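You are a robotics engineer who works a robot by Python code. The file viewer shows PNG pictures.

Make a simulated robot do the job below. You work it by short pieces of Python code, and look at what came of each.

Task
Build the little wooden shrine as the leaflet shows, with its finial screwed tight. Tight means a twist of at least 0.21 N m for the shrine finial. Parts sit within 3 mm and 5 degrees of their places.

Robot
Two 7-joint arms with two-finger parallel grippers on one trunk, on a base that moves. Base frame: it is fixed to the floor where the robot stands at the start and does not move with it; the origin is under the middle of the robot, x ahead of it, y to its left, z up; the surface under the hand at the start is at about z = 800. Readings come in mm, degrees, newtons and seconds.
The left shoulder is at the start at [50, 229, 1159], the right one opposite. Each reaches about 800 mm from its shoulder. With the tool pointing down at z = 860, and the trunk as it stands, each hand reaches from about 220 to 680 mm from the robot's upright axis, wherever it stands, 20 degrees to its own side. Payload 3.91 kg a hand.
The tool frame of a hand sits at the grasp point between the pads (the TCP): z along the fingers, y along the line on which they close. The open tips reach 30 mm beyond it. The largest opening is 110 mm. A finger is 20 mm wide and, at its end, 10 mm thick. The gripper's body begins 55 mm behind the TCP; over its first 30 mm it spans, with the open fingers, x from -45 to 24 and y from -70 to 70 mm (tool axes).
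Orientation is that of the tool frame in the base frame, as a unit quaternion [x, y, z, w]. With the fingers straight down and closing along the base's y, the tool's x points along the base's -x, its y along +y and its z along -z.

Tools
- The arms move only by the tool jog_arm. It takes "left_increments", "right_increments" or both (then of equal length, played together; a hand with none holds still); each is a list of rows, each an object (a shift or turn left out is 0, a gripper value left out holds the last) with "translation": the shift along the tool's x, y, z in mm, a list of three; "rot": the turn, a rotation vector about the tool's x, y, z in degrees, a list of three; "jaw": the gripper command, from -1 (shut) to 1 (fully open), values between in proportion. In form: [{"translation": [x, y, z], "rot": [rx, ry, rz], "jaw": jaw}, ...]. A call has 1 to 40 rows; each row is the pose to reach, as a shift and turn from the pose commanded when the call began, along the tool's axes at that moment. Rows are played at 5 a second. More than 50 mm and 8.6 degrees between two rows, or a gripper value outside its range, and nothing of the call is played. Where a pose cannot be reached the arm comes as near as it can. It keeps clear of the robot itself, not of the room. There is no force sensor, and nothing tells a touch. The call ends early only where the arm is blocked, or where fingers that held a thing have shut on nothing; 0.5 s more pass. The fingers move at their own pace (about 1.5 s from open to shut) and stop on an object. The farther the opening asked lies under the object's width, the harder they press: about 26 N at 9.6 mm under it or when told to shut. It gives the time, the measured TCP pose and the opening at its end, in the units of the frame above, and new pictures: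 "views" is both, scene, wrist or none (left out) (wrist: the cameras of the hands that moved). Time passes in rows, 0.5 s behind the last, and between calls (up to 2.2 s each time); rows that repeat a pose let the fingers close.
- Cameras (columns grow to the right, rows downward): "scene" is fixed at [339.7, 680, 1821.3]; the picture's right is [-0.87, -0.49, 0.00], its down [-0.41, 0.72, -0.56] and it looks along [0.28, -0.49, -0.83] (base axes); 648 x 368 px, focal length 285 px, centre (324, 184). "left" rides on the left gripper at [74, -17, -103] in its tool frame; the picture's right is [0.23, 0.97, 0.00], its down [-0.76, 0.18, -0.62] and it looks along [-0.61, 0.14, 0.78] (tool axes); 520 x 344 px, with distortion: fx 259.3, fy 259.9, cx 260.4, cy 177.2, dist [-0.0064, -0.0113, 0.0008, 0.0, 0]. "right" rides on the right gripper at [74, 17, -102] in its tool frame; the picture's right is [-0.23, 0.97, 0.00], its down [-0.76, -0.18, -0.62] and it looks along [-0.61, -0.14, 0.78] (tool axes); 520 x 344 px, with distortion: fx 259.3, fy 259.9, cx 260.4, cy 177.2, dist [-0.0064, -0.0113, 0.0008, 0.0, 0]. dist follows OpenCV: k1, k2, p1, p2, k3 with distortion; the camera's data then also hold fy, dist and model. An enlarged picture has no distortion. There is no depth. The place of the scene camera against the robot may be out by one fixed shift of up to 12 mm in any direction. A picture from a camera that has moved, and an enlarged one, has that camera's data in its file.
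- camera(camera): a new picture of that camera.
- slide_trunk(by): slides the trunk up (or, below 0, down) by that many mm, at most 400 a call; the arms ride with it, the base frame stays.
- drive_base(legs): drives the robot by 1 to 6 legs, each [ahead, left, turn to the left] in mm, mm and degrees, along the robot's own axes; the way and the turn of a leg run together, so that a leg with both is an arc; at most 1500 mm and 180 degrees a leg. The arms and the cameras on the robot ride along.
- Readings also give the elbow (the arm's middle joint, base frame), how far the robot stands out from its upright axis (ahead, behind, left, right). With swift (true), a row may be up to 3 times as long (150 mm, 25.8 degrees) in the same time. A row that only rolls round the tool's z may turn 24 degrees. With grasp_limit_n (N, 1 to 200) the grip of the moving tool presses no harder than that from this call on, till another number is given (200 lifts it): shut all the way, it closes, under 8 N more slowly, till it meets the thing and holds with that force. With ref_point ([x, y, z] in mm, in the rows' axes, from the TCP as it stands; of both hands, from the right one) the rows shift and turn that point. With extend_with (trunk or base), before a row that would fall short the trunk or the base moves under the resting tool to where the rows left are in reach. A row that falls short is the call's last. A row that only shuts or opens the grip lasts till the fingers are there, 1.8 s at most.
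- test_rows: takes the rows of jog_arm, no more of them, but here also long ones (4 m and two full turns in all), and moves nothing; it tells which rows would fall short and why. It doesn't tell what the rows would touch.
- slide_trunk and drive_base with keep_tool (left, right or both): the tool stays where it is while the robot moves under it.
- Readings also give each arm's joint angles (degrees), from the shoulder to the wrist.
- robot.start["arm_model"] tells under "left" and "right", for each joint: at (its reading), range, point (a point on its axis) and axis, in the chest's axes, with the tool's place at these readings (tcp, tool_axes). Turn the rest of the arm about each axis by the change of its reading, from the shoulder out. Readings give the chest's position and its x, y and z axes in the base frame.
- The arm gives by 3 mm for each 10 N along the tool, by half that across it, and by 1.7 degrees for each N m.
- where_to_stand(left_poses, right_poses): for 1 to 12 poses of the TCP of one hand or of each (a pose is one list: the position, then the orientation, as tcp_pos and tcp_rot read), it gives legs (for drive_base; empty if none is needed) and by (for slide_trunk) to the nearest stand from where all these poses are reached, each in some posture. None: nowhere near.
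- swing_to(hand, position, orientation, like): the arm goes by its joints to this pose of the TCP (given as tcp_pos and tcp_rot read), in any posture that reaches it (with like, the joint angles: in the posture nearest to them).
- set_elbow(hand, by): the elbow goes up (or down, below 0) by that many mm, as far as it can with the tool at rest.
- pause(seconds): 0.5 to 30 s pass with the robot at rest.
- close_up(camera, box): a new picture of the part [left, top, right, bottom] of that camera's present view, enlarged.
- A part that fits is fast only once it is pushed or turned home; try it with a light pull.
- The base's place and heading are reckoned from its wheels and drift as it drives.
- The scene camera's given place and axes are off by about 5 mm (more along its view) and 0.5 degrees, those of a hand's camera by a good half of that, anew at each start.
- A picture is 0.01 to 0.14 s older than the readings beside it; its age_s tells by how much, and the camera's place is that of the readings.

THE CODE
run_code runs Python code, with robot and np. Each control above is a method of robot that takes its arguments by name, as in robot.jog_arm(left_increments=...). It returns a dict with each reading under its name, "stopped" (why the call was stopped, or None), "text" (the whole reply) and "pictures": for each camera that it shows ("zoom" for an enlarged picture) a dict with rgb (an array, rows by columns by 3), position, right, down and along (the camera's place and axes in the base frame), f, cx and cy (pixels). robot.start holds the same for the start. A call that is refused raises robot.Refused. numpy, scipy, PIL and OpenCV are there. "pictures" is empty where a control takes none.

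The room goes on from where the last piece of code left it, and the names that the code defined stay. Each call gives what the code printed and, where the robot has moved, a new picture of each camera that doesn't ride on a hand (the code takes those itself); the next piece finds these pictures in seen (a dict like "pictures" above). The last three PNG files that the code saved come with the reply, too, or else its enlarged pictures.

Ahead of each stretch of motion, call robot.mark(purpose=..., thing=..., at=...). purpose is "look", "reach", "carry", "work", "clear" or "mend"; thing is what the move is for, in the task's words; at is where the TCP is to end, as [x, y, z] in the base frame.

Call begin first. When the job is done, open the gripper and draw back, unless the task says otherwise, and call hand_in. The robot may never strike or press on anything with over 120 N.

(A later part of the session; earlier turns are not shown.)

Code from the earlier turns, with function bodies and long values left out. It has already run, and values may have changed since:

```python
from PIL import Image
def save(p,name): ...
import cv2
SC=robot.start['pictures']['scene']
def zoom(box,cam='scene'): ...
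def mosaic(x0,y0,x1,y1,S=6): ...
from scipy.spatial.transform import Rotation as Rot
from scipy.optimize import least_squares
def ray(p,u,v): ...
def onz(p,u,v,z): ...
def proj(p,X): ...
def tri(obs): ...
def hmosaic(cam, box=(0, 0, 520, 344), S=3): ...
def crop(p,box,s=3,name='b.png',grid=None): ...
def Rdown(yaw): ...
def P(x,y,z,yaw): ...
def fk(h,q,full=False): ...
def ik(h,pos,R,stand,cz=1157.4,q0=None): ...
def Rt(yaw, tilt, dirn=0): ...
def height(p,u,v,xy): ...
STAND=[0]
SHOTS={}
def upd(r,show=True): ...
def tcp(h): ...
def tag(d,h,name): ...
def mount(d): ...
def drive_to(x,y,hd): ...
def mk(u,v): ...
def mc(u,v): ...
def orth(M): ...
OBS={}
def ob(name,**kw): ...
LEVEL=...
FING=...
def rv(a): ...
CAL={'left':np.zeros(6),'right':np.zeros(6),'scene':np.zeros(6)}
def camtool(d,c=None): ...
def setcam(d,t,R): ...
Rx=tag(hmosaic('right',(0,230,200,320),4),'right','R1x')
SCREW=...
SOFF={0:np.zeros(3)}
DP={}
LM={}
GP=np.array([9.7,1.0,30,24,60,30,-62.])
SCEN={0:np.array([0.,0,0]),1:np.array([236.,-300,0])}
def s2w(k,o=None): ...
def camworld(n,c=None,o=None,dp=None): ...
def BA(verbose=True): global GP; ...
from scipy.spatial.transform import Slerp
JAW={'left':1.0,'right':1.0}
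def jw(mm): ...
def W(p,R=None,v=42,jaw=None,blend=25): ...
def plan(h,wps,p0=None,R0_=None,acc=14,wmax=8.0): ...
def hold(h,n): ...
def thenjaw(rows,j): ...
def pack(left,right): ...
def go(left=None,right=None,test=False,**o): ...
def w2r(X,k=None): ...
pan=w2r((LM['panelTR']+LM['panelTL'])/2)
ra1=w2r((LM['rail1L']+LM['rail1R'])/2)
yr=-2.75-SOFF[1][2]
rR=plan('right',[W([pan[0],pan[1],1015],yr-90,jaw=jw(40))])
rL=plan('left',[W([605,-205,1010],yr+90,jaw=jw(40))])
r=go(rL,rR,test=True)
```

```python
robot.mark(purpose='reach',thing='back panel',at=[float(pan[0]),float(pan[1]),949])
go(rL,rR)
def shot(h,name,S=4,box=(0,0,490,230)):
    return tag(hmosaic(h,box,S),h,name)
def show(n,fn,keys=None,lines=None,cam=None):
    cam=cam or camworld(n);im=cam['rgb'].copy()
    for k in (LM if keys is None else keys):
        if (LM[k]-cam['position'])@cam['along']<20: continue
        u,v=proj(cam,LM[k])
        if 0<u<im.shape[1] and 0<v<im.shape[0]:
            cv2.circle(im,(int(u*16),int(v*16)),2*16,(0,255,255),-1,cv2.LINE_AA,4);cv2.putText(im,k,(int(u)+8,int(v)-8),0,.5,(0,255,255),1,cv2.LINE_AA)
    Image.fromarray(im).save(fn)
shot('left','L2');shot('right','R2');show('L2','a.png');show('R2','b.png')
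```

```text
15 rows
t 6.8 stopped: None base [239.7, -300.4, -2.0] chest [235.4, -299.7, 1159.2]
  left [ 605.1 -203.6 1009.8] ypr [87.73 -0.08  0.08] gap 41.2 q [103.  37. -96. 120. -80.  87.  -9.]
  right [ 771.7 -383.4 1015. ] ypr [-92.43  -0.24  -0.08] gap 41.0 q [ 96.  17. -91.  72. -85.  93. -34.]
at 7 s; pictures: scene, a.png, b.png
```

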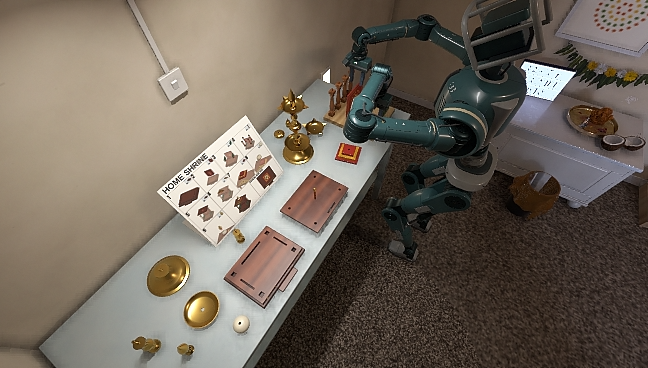

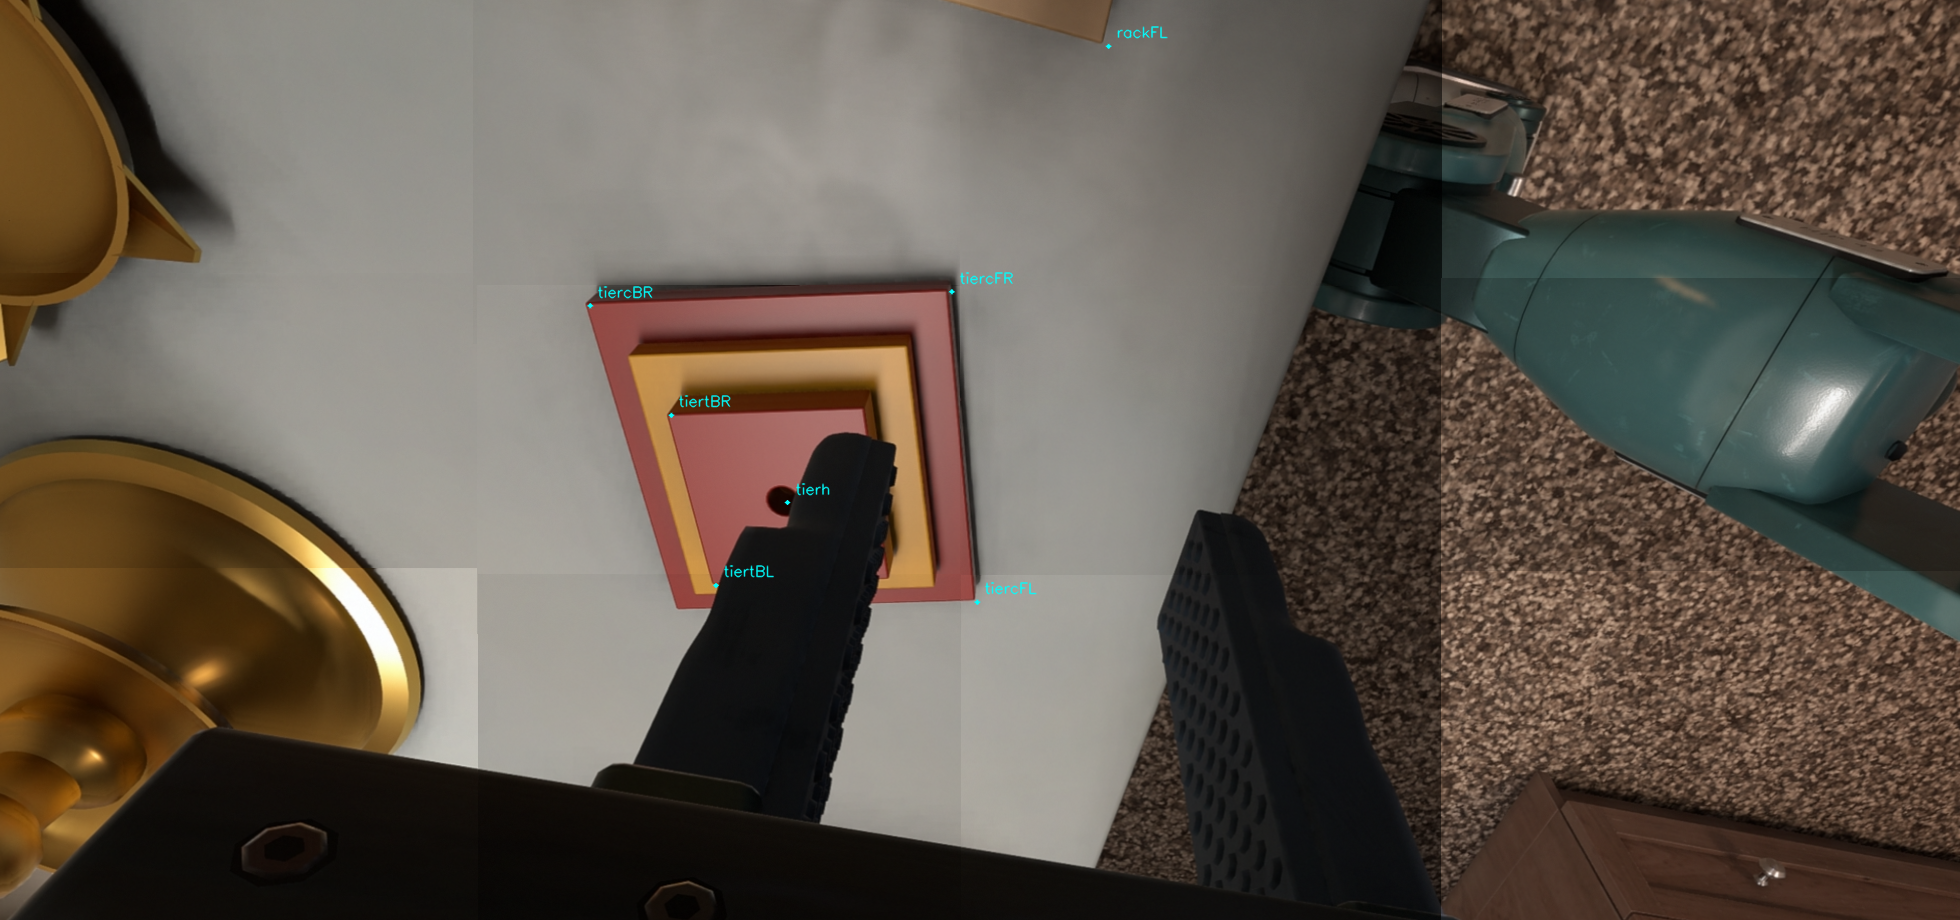

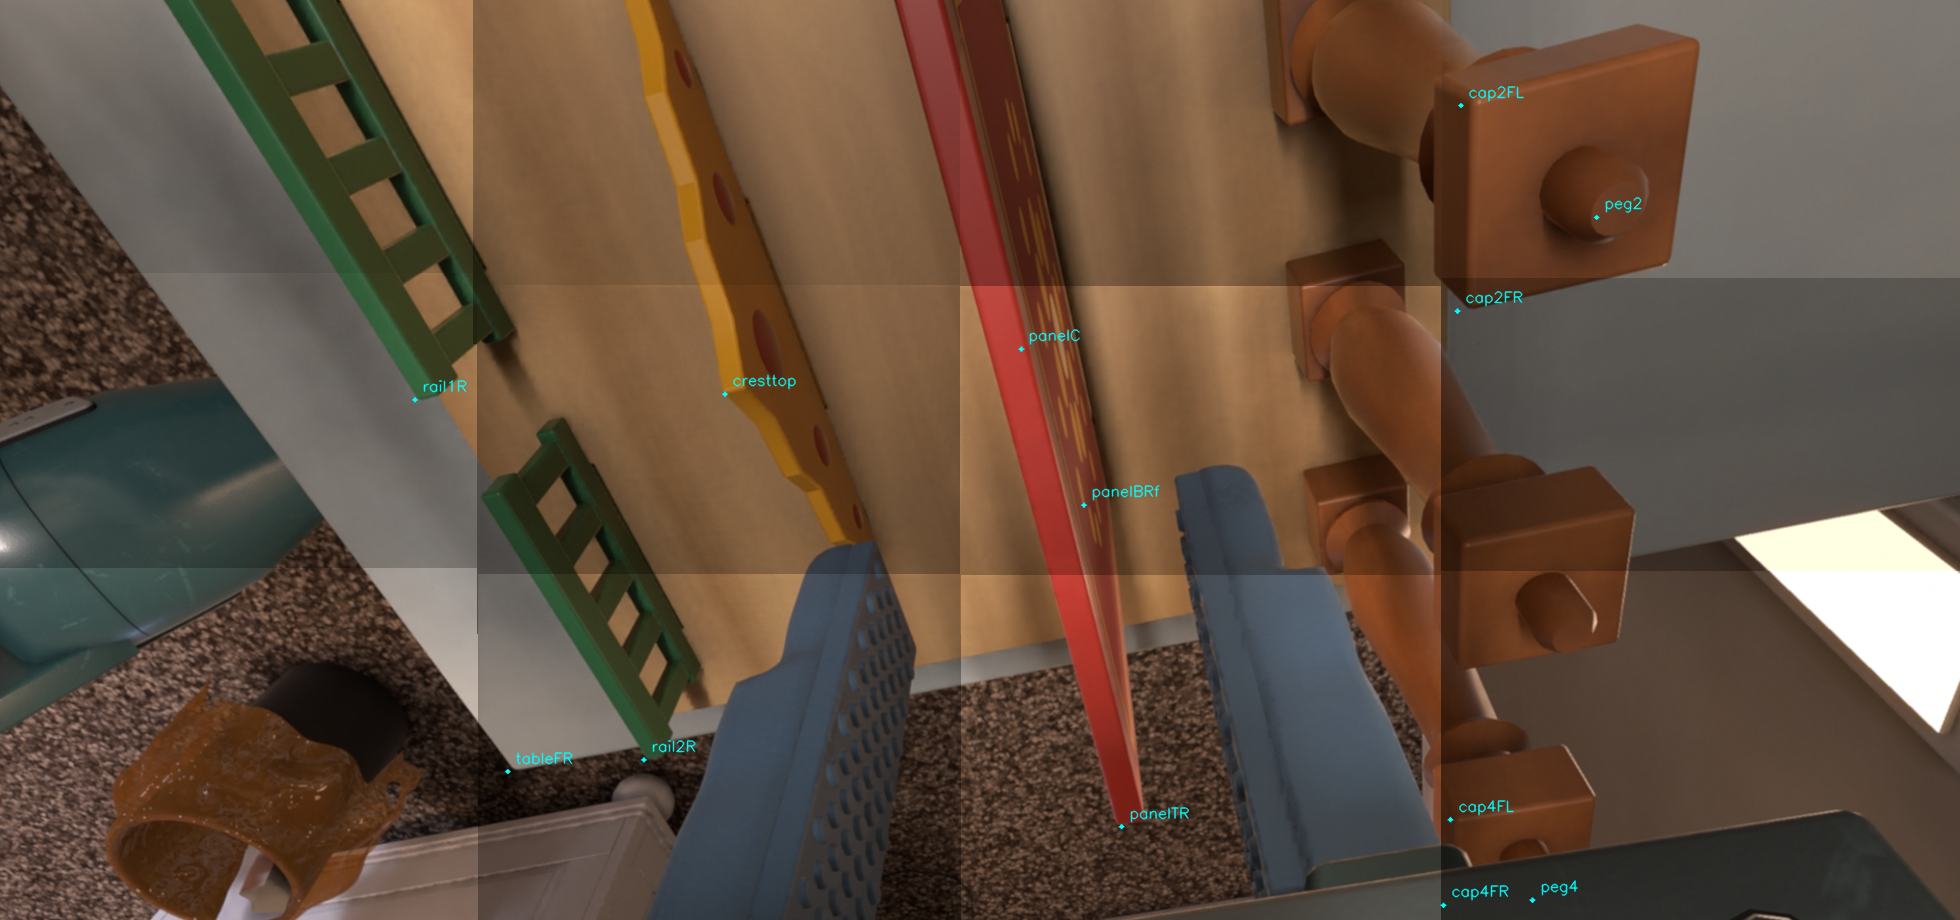

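```python
def obs(s,**kw):
    for k,uv in kw.items(): OBS.setdefault(k,{})[s]=uv
obs('L2',rackFL=(1102,43),tiercBR=(586,304),tiercFR=(948,290),tiercFL=(974,600),tiertBR=(668,415),tierh=(782,500.5),tiercBL=(678,608),tiertFR=(864,408),tiermBR=(629,354),tiermFR=(907,346),tiermFL=(934,586))
obs('L1',tiercBL=(1209,397),tiertFR=(1014,216),tiermBR=(992,385),tiermFR=(980,170),tiermFL=(1197,164))
obs('R2',rail1R=(424,398),rail2R=(654,754),tableFR=(514,770),cresttop=(734,391),panelTR=(1130,822),peg2=(1620,209),cap2FL=(1477,101),cap2FR=(1469,308),cap4FL=(1459,814),cap2BL=(1700,40),cap2BR=(1669,264),cap4BL=(1595,795))
obs('R1',cap2BL=(1816,579),cap4BL=(1337,663))
LEVEL[3]+=['tiercBL'];LEVEL[4]+=['tiertFR'];LEVEL.append(['tiermBR','tiermFR','tiermFL']);LEVEL[8]+=['cap2BL','cap4BL']
del OBS['rackBL']['R0']
FING+=[('R2',1,-1,874,541),('R2',-1,-1,916,649),('R2',1,1,1175,476),('L2',1,-1,895,444),('L2',1,1,1199,510),('L2',-1,1,1158,626)]
BA()
for k in ['panelTR','panelTL','panelBLf','panelBRf','rail1L','rail1R','tableFR','rackFL','peg2','cap2FL','cap2FR','cap2BL']: print(k,LM[k])
```

```text
L0 rms 0.6 []
L1 rms 0.48 []
L2 rms 0.4 []
MO rms 0.5 []
R0 rms 0.56 []
R1 rms 0.73 []
R2 rms 0.6 []
fing R1 -1 1 [0.7  3.84]
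fing L2 -1 1 [ 0.15 -4.98]
CAL {'left': array([-2.44,  1.54, -0.4 ,  0.01,  0.31,  0.07]), 'right': array([ 1.6 ,  0.52,  2.95, -0.16, -0.3 ,  0.05]), 'scene': array([-4.19,  6.43,  4.87, -0.04, -0.31,  0.05])} 
sd [0.38 0.21 0.64 0.06 0.1  0.08 0.38 0.23 0.64 0.07 0.1  0.08 2.6  2.6  3.48 0.13 0.12 0.1 ] 
GP [  9.61   1.    29.93  23.18  45.98  25.23 -64.15] 
SOFF {0: array([0., 0., 0.]), 1: array([ 0.94, -0.48, -0.31])} 
DP {'L0': array([-0.07, -0.07, -0.1 ,  0.01,  0.03, -0.1 ]), 'L1': array([ 0.33,  0.16, -0.03,  0.03, -0.02,  0.07]), 'R0': array([ 0.09,  0.05, -0.04, -0.01, -0.01,  0.06]), 'R1': array([ 0.19, -0.27,  0.1 ,  0.03,  0.01, -0.05]), 'L2': array([-0.1 , -0.15,  0.03, -0.02,  0.  , -0.01]), 'R2': array([-0.44,  0.26,  0.03, -0.03,  0.  , -0.01])}
panelTR [ 769.36 -463.23  962.88]
panelTL [ 776.54 -310.64  962.89]
panelBLf [ 774.28 -310.62  823.55]
panelBRf [ 766.9  -462.5   823.62]
rail1L [ 628.28 -273.41  871.12]
rail1R [ 623.34 -366.06  871.17]
tableFR [ 507.82 -527.79  798.75]
rackFL [ 599.17 -253.54  823.5 ]
peg2 [ 850.05 -359.66  983.66]
cap2FL [ 837.9  -346.55  972.19]
cap2FR [ 836.4  -371.33  972.26]
cap2BL [ 863.   -347.37  972.11]
at 7 s; pictures: none, as the robot has not moved
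```

```python
def tw(n):
    d=SHOTS[n];dp=DP.get(n,np.zeros(6));Rs,ts=s2w(d['stand']);return Rs@(d['tp']+dp[:3])+ts,Rot.from_matrix(Rs@rv(dp[3:])@d['tR'].as_matrix())
def tnow(h):
    p,R=tcp(h);Rs,ts=s2w(STAND[0]);return Rs@p+ts,Rot.from_matrix(Rs)*R
def ypr(R): return (R*Rdown(0).inv()).as_euler('ZYX',degrees=True)
pan=(LM['panelTR']+LM['panelTL'])/2+[0.4,0,0];YR=-2.75
print(tw('R2')[0],ypr(tw('R2')[1]),pan)
rR=thenjaw(plan('right',[W([pan[0],pan[1],948],YR-90,v=25,jaw=jw(28))],*tw('R2')),-1)
go(None,rR)
shot('right','R3');show('R3','a.png')
```

```text
[ 771.75 -386.47 1015.03] [-92.74  -0.28  -0.08] [ 773.35 -386.94  962.89]
6 rows
t 8.9 stopped: None base [239.7, -300.4, -2.0] chest [235.4, -299.8, 1159.2]
  left [ 605.2 -203.5 1010. ] ypr [87.57 -0.16  0.  ] gap 41.2 q [103.  37. -96. 120. -80.  87.  -9.]
  right [ 772.8 -384.2  949.7] ypr [-92.43   0.4   -0.25] gap 5.7 q [ 90.  17. -93.  72. -89.  86. -34.]
at 9 s; pictures: scene, a.png
```

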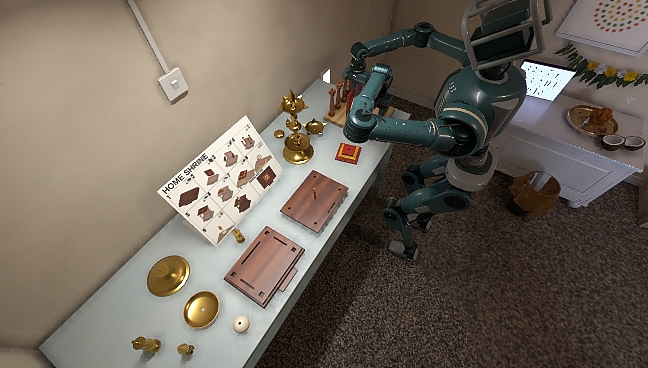

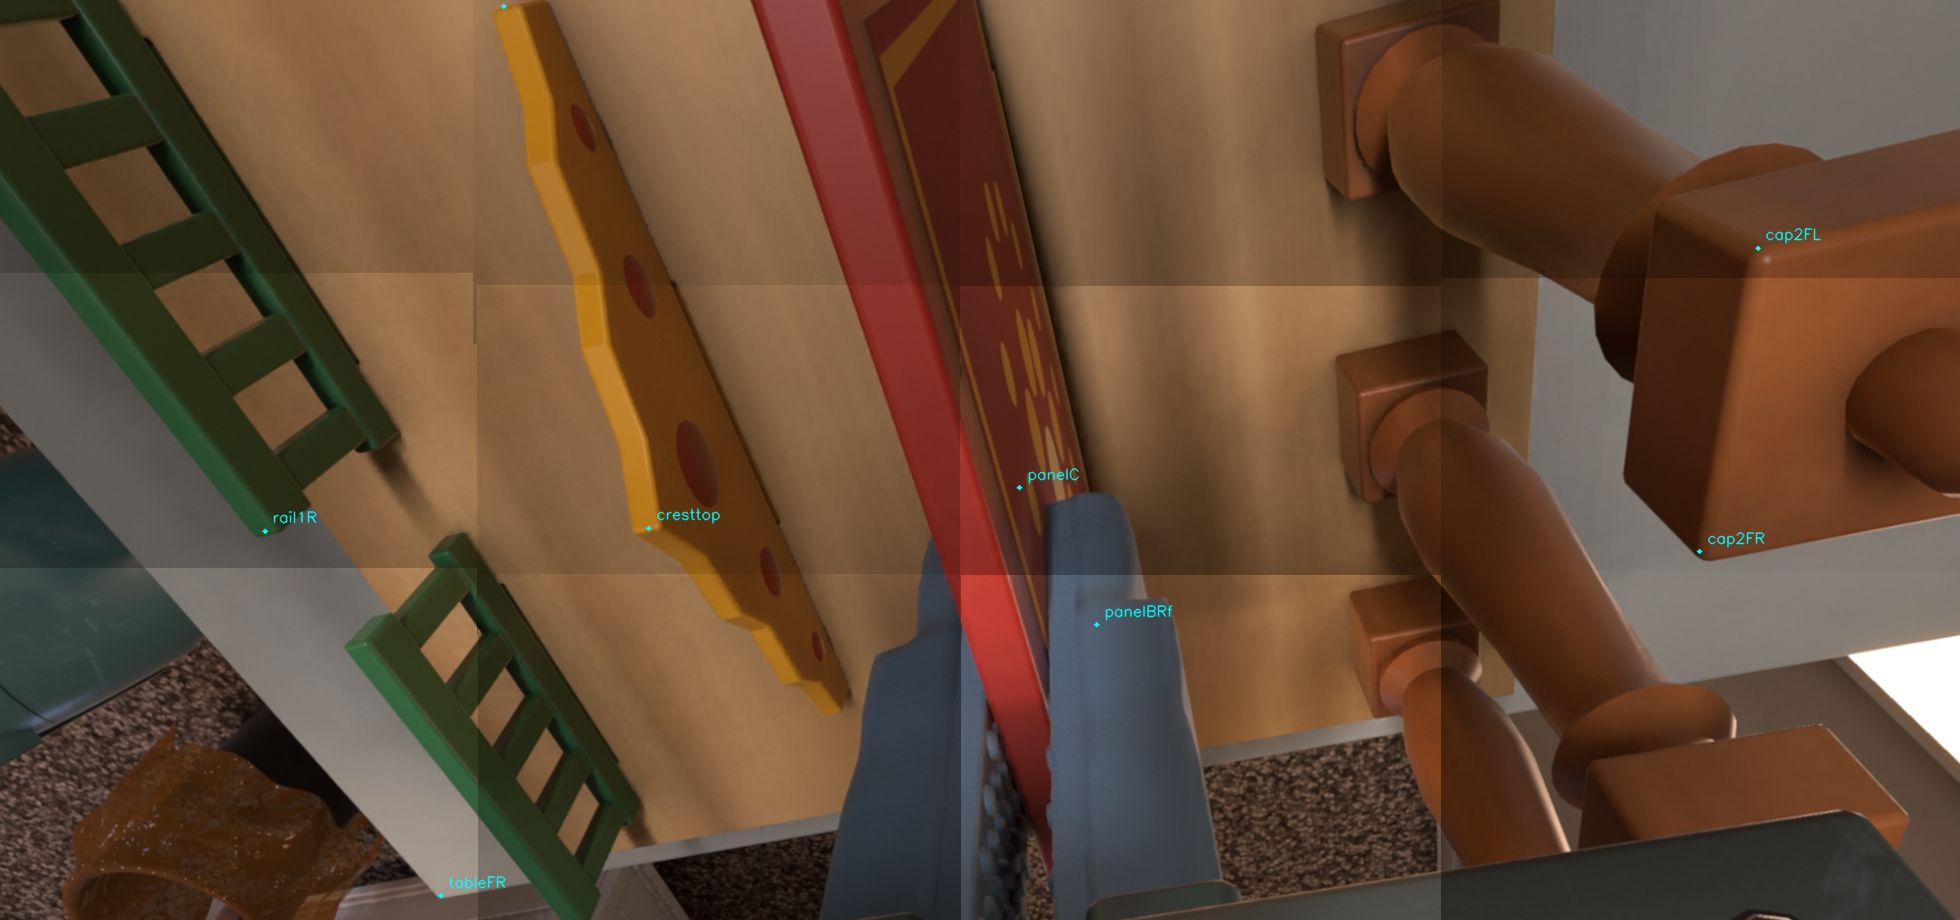

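```python
obs('R3',rail1R=(270,535),cresttop=(648,531),tableFR=(442,896),cap2FL=(1765,256),cap2FR=(1704,561))
ra1=(LM['rail1L']+LM['rail1R'])/2;print(ra1)
p0,R0_=tnow('right')
rR=plan('right',[W(p0+[0,0,22],v=14,blend=0),W(p0+[0,0,125],blend=30),W([630,-535,1095])],p0,R0_)
rL=hold('left',10)+thenjaw(plan('left',[W([ra1[0],ra1[1],945],YR+90,blend=25),W([ra1[0],ra1[1],864],v=25,jaw=jw(30))],*tw('L2')),-1)
print(len(rR),len(rL))
robot.mark(purpose='reach',thing='first side rail (back panel lifted out)',at=[float(ra1[0]),float(ra1[1]),864])
go(rL,rR)
shot('left','L4');show('L4','a.png');shot('right','R4');show('R4','b.png')
```

```text
[ 625.81 -319.73  871.14]
12 20
20 rows
t 13.8 stopped: None base [239.7, -300.4, -2.0] chest [236.5, -299.7, 1160.5]
  left [ 624.7 -318.7  864.8] ypr [87.57 -0.08  0.08] gap 4.9 q [  88.   13. -106.   99.  -95.   74.   -3.]
  right [ 627.8 -532.9 1096.1] ypr [-92.43   0.41   0.07] gap 5.7 q [104.  54. -84. 112. -75. 103. -28.]
at 14 s; pictures: scene, a.png, b.png
```

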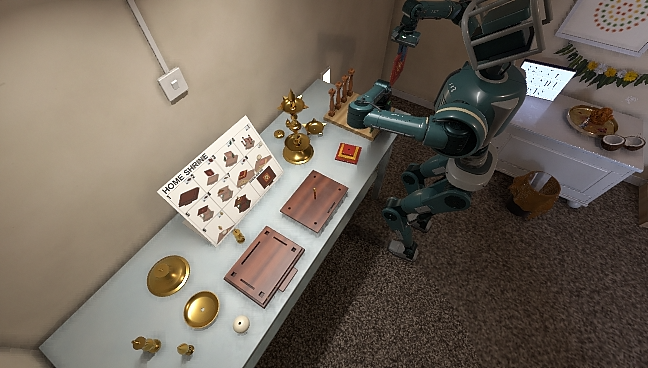

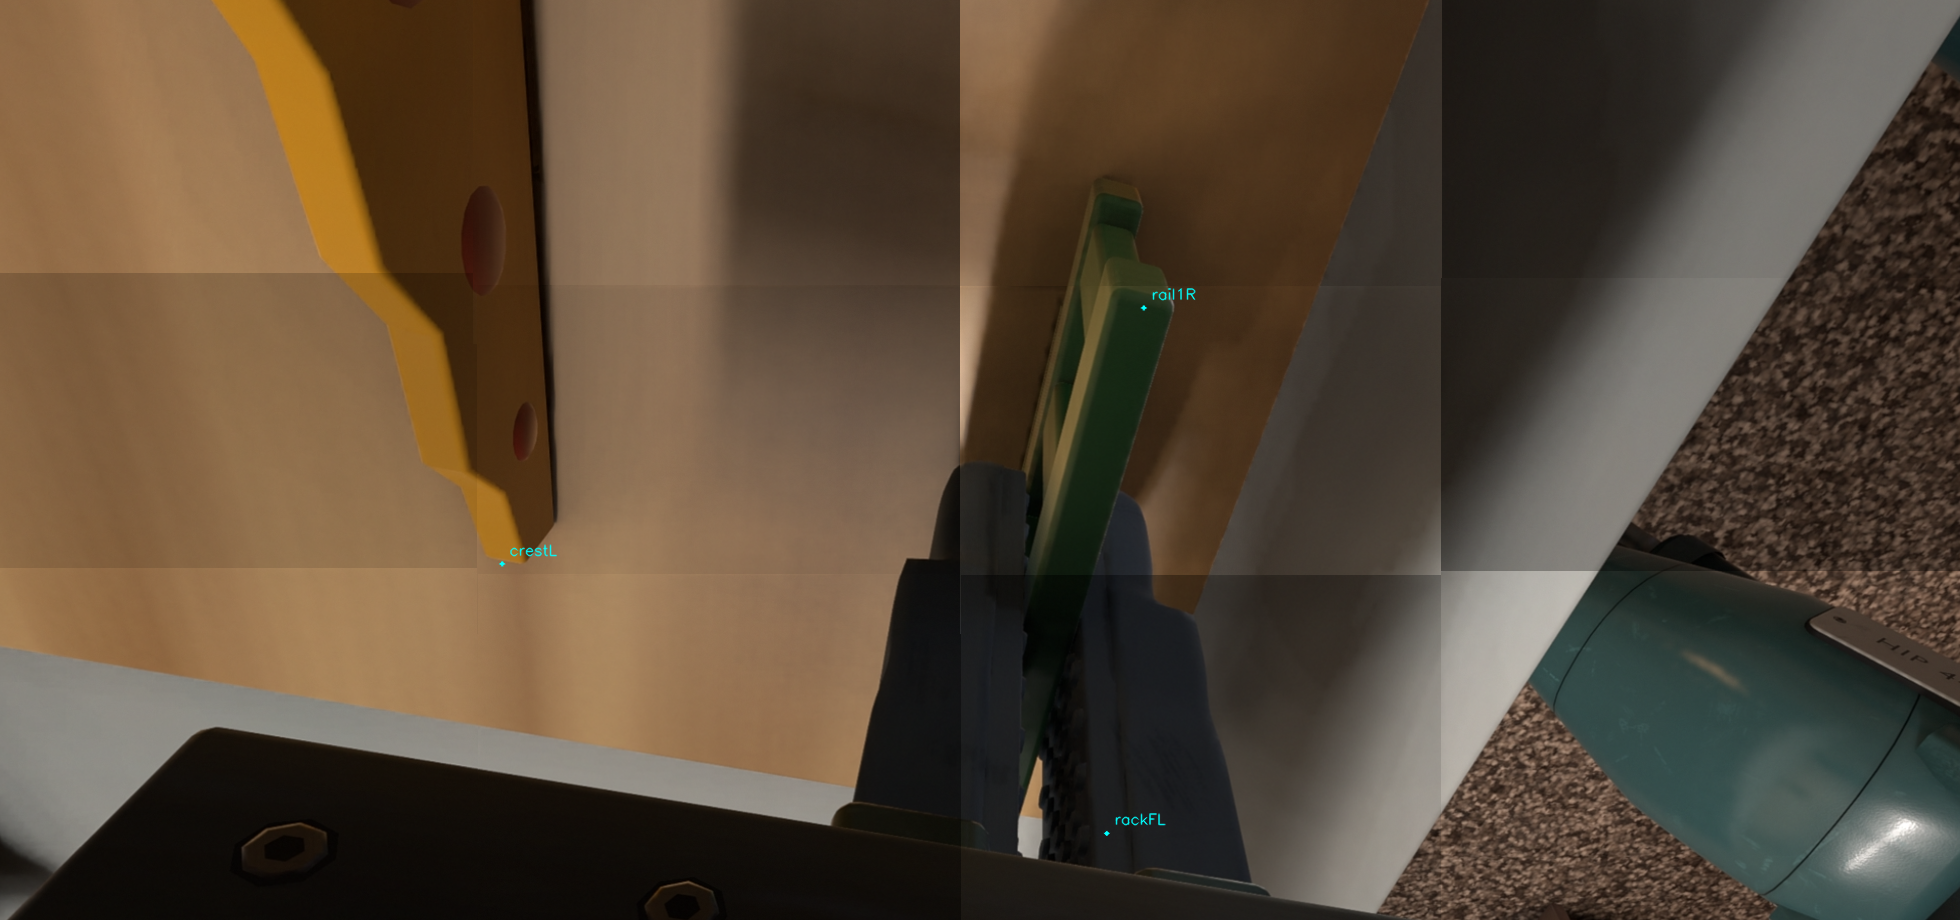

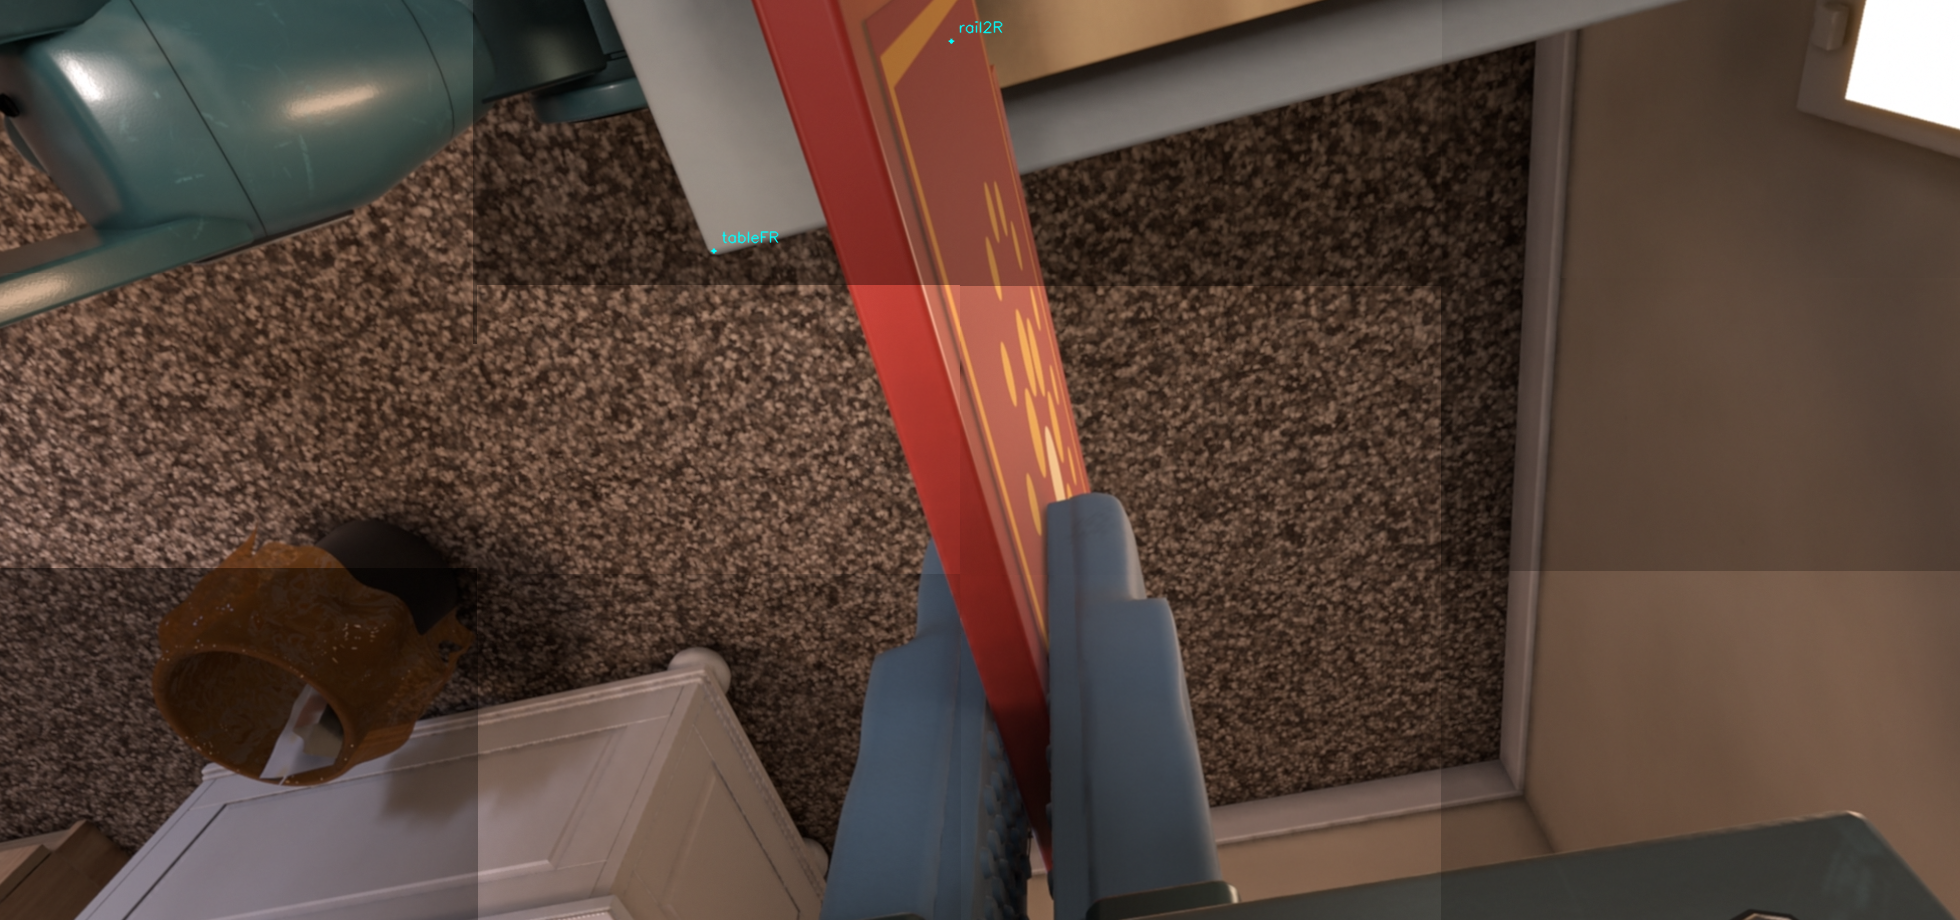

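```python
def sshot(name,X,half=(54,30.5),S=6):
    c=camworld('MO');u,v=proj(dict(c,f=SC['f'],cx=SC['cx'],cy=SC['cy']),X)
    x0=max(0,round(u-half[0]));y0=max(0,round(v-half[1]))
    d=mosaic(x0,y0,x0+2*half[0]-2,y0+2*half[1]-2,S);d['hand']='scene';SHOTS[name]=d;return camworld(name)
def ortho(cam,c,ex,ey,w,h,s):
    # picture of the plane c + a*ex + b*ey, s px per mm
    a=(np.arange(int(w*s))-w*s/2)/s;b=(np.arange(int(h*s))-h*s/2)/s
    X=np.array(c,float)+a[None,:,None]*np.array(ex)+b[:,None,None]*np.array(ey)
    uv=proj(cam,X).astype(np.float32);return cv2.remap(cam['rgb'],uv[...,0],uv[...,1],cv2.INTER_CUBIC)
def gridim(im,s,step=10):
    im=im.copy();h,w=im.shape[:2]
    for a in np.arange(-(w/2/s//step)*step,w/2/s,step):
        x=int(round(w/2+a*s));cv2.line(im,(x,0),(x,10),(0,255,255),1);cv2.putText(im,'%d'%a,(x-12,24),0,.4,(0,255,255),1,cv2.LINE_AA)
    for b in np.arange(-(h/2/s//step)*step,h/2/s,step):
        y=int(round(h/2+b*s));cv2.line(im,(0,y),(10,y),(0,255,255),1);cv2.putText(im,'%d'%b,(12,y+4),0,.4,(0,255,255),1,cv2.LINE_AA)
    return im
cm=camworld('MO');ZB=835
sq=np.array([onz(cm,*mk(*uv),ZB) for uv in [(1151,1185.5),(959,1451),(794,1333),(992,1086)]]);print(sq,np.linalg.norm(sq-np.roll(sq,1,0),axis=1),LM['bsqFR'])
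BC=sq.mean(0);dy=sq[1]+sq[2]-sq[0]-sq[3];BY=np.degrees(np.arctan2(-dy[0],dy[1]));print(BC,BY)
Rb=rv([0,0,BY]);Image.fromarray(gridim(ortho(cm,BC,-Rb[:,1],-Rb[:,0],270,220,6),6)).save('a.png')
p,R=tnow('right');c=sshot('S4',p-[0,0,70],(54,60));Image.fromarray(gridim(ortho(c,p+R.apply([0,-3,70]),R.apply([-1,0,0]),R.apply([0,0,1]),200,200,5),5)).save('b.png')
```

```text
[[625.9  404.93 835.  ]
 [635.01 588.97 835.  ]
 [758.49 582.89 835.  ]
 [749.93 398.85 835.  ]] [124.18 184.27 123.63 184.24] [625.65 405.13 835.58]
[692.33 493.91 835.  ] -2.748842529071312
at 14 s; pictures: a.png, b.png
```

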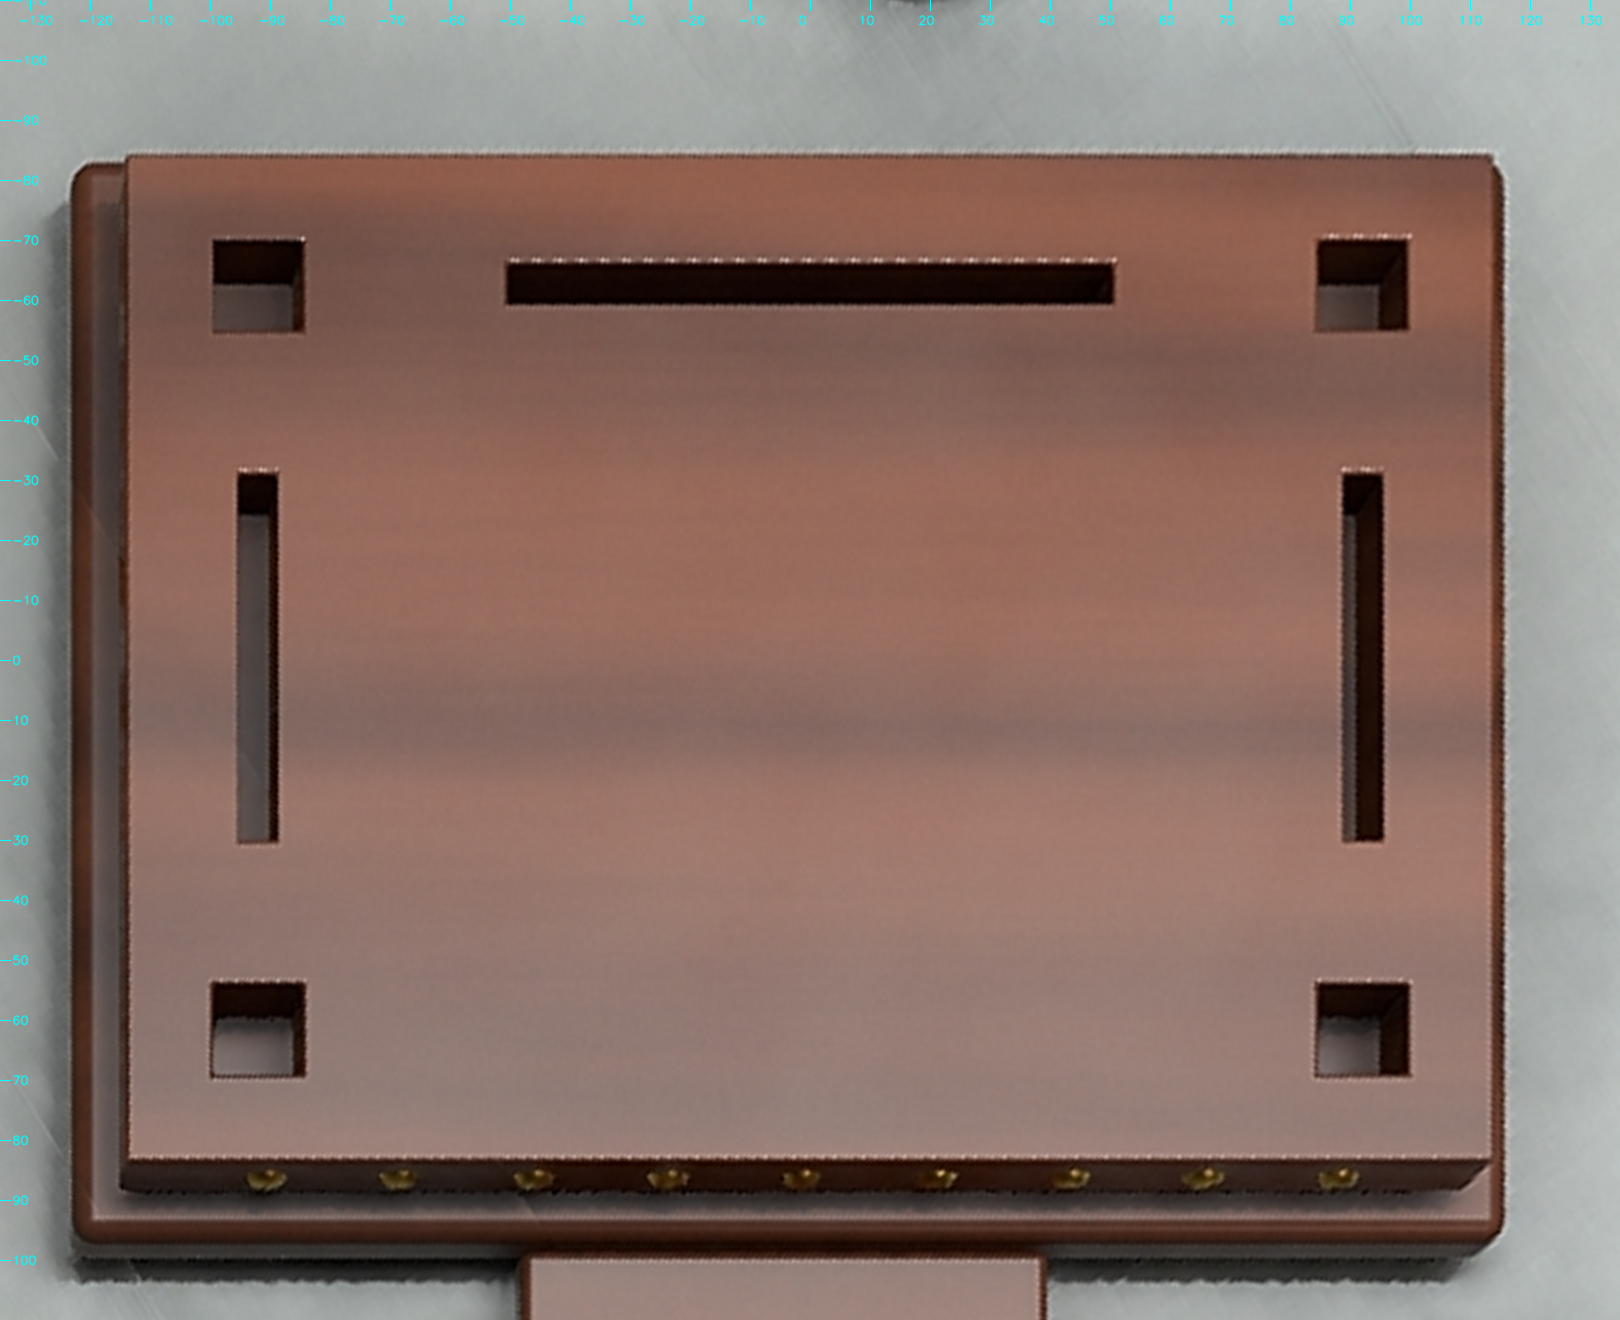

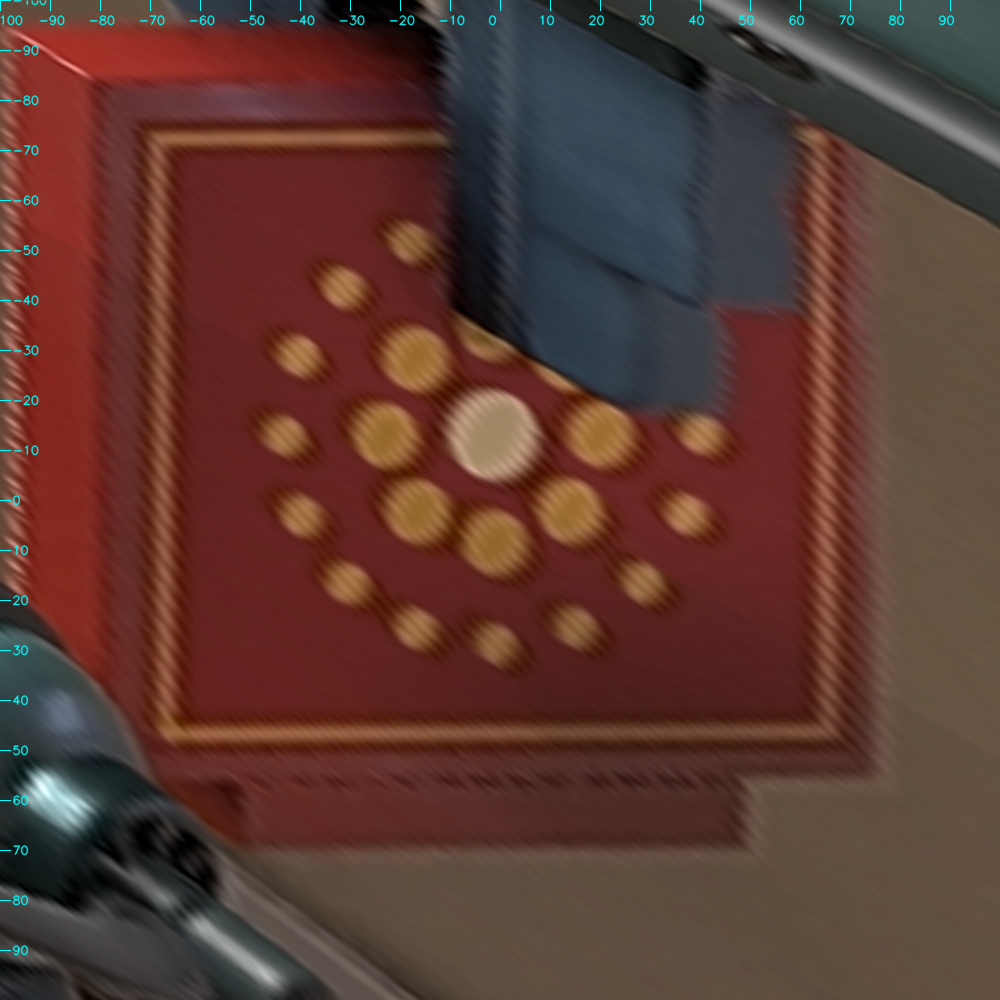

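```python
BC=BC+Rb@[0.3,0,0]
robot.mark(purpose='carry',thing='back panel and first side rail',at=[754,491,960])
p0,R0_=tnow('left')
rL=plan('left',[W(p0+[0,0,22],v=14,blend=0),W(p0+[0,0,85],blend=30),W([620,-160,1030],BY)],p0,R0_)
go(rL,None)
shot('left','L5');show('L5','a.png')
r=drive_to(252,500,-2.4);SCEN[2]=np.array([252.,500,0]);R_,t_=s2w(1);SOFF[2]=np.r_[(R_@SCEN[2]+t_-SCEN[2])[:2],SOFF[1][2]]
shot('left','L6');show('L6','b.png');shot('right','R6');show('R6','c.png')
```

```text
17 rows
t 17.7 stopped: None base [239.7, -300.4, -2.0] chest [236.5, -299.0, 1158.3]
  left [ 619.8 -157.5 1028.6] ypr [-2.64 -0.23  0.01] gap 4.8 q [ 103.   46.  -93.  120.  -79.   91. -107.]
  right [ 627.9 -532.9 1096.2] ypr [-92.43   0.41   0.07] gap 5.7 q [104.  54. -83. 112. -74. 103. -28.]
t 24.9 stopped: None base [242.9, 488.5, -1.6] chest [244.4, 489.0, 1157.4]
  left [ 627.9  633.7 1028.6] ypr [-2.06 -0.23 -0.11] gap 4.8 q [ 103.   46.  -93.  120.  -79.   91. -107.]
  right [ 638.5  258.7 1094.4] ypr [-92.11   0.32  -0.01] gap 5.7 q [104.  54. -83. 112. -74. 103. -28.]
at 25 s; pictures: scene, a.png, b.png, c.png
```

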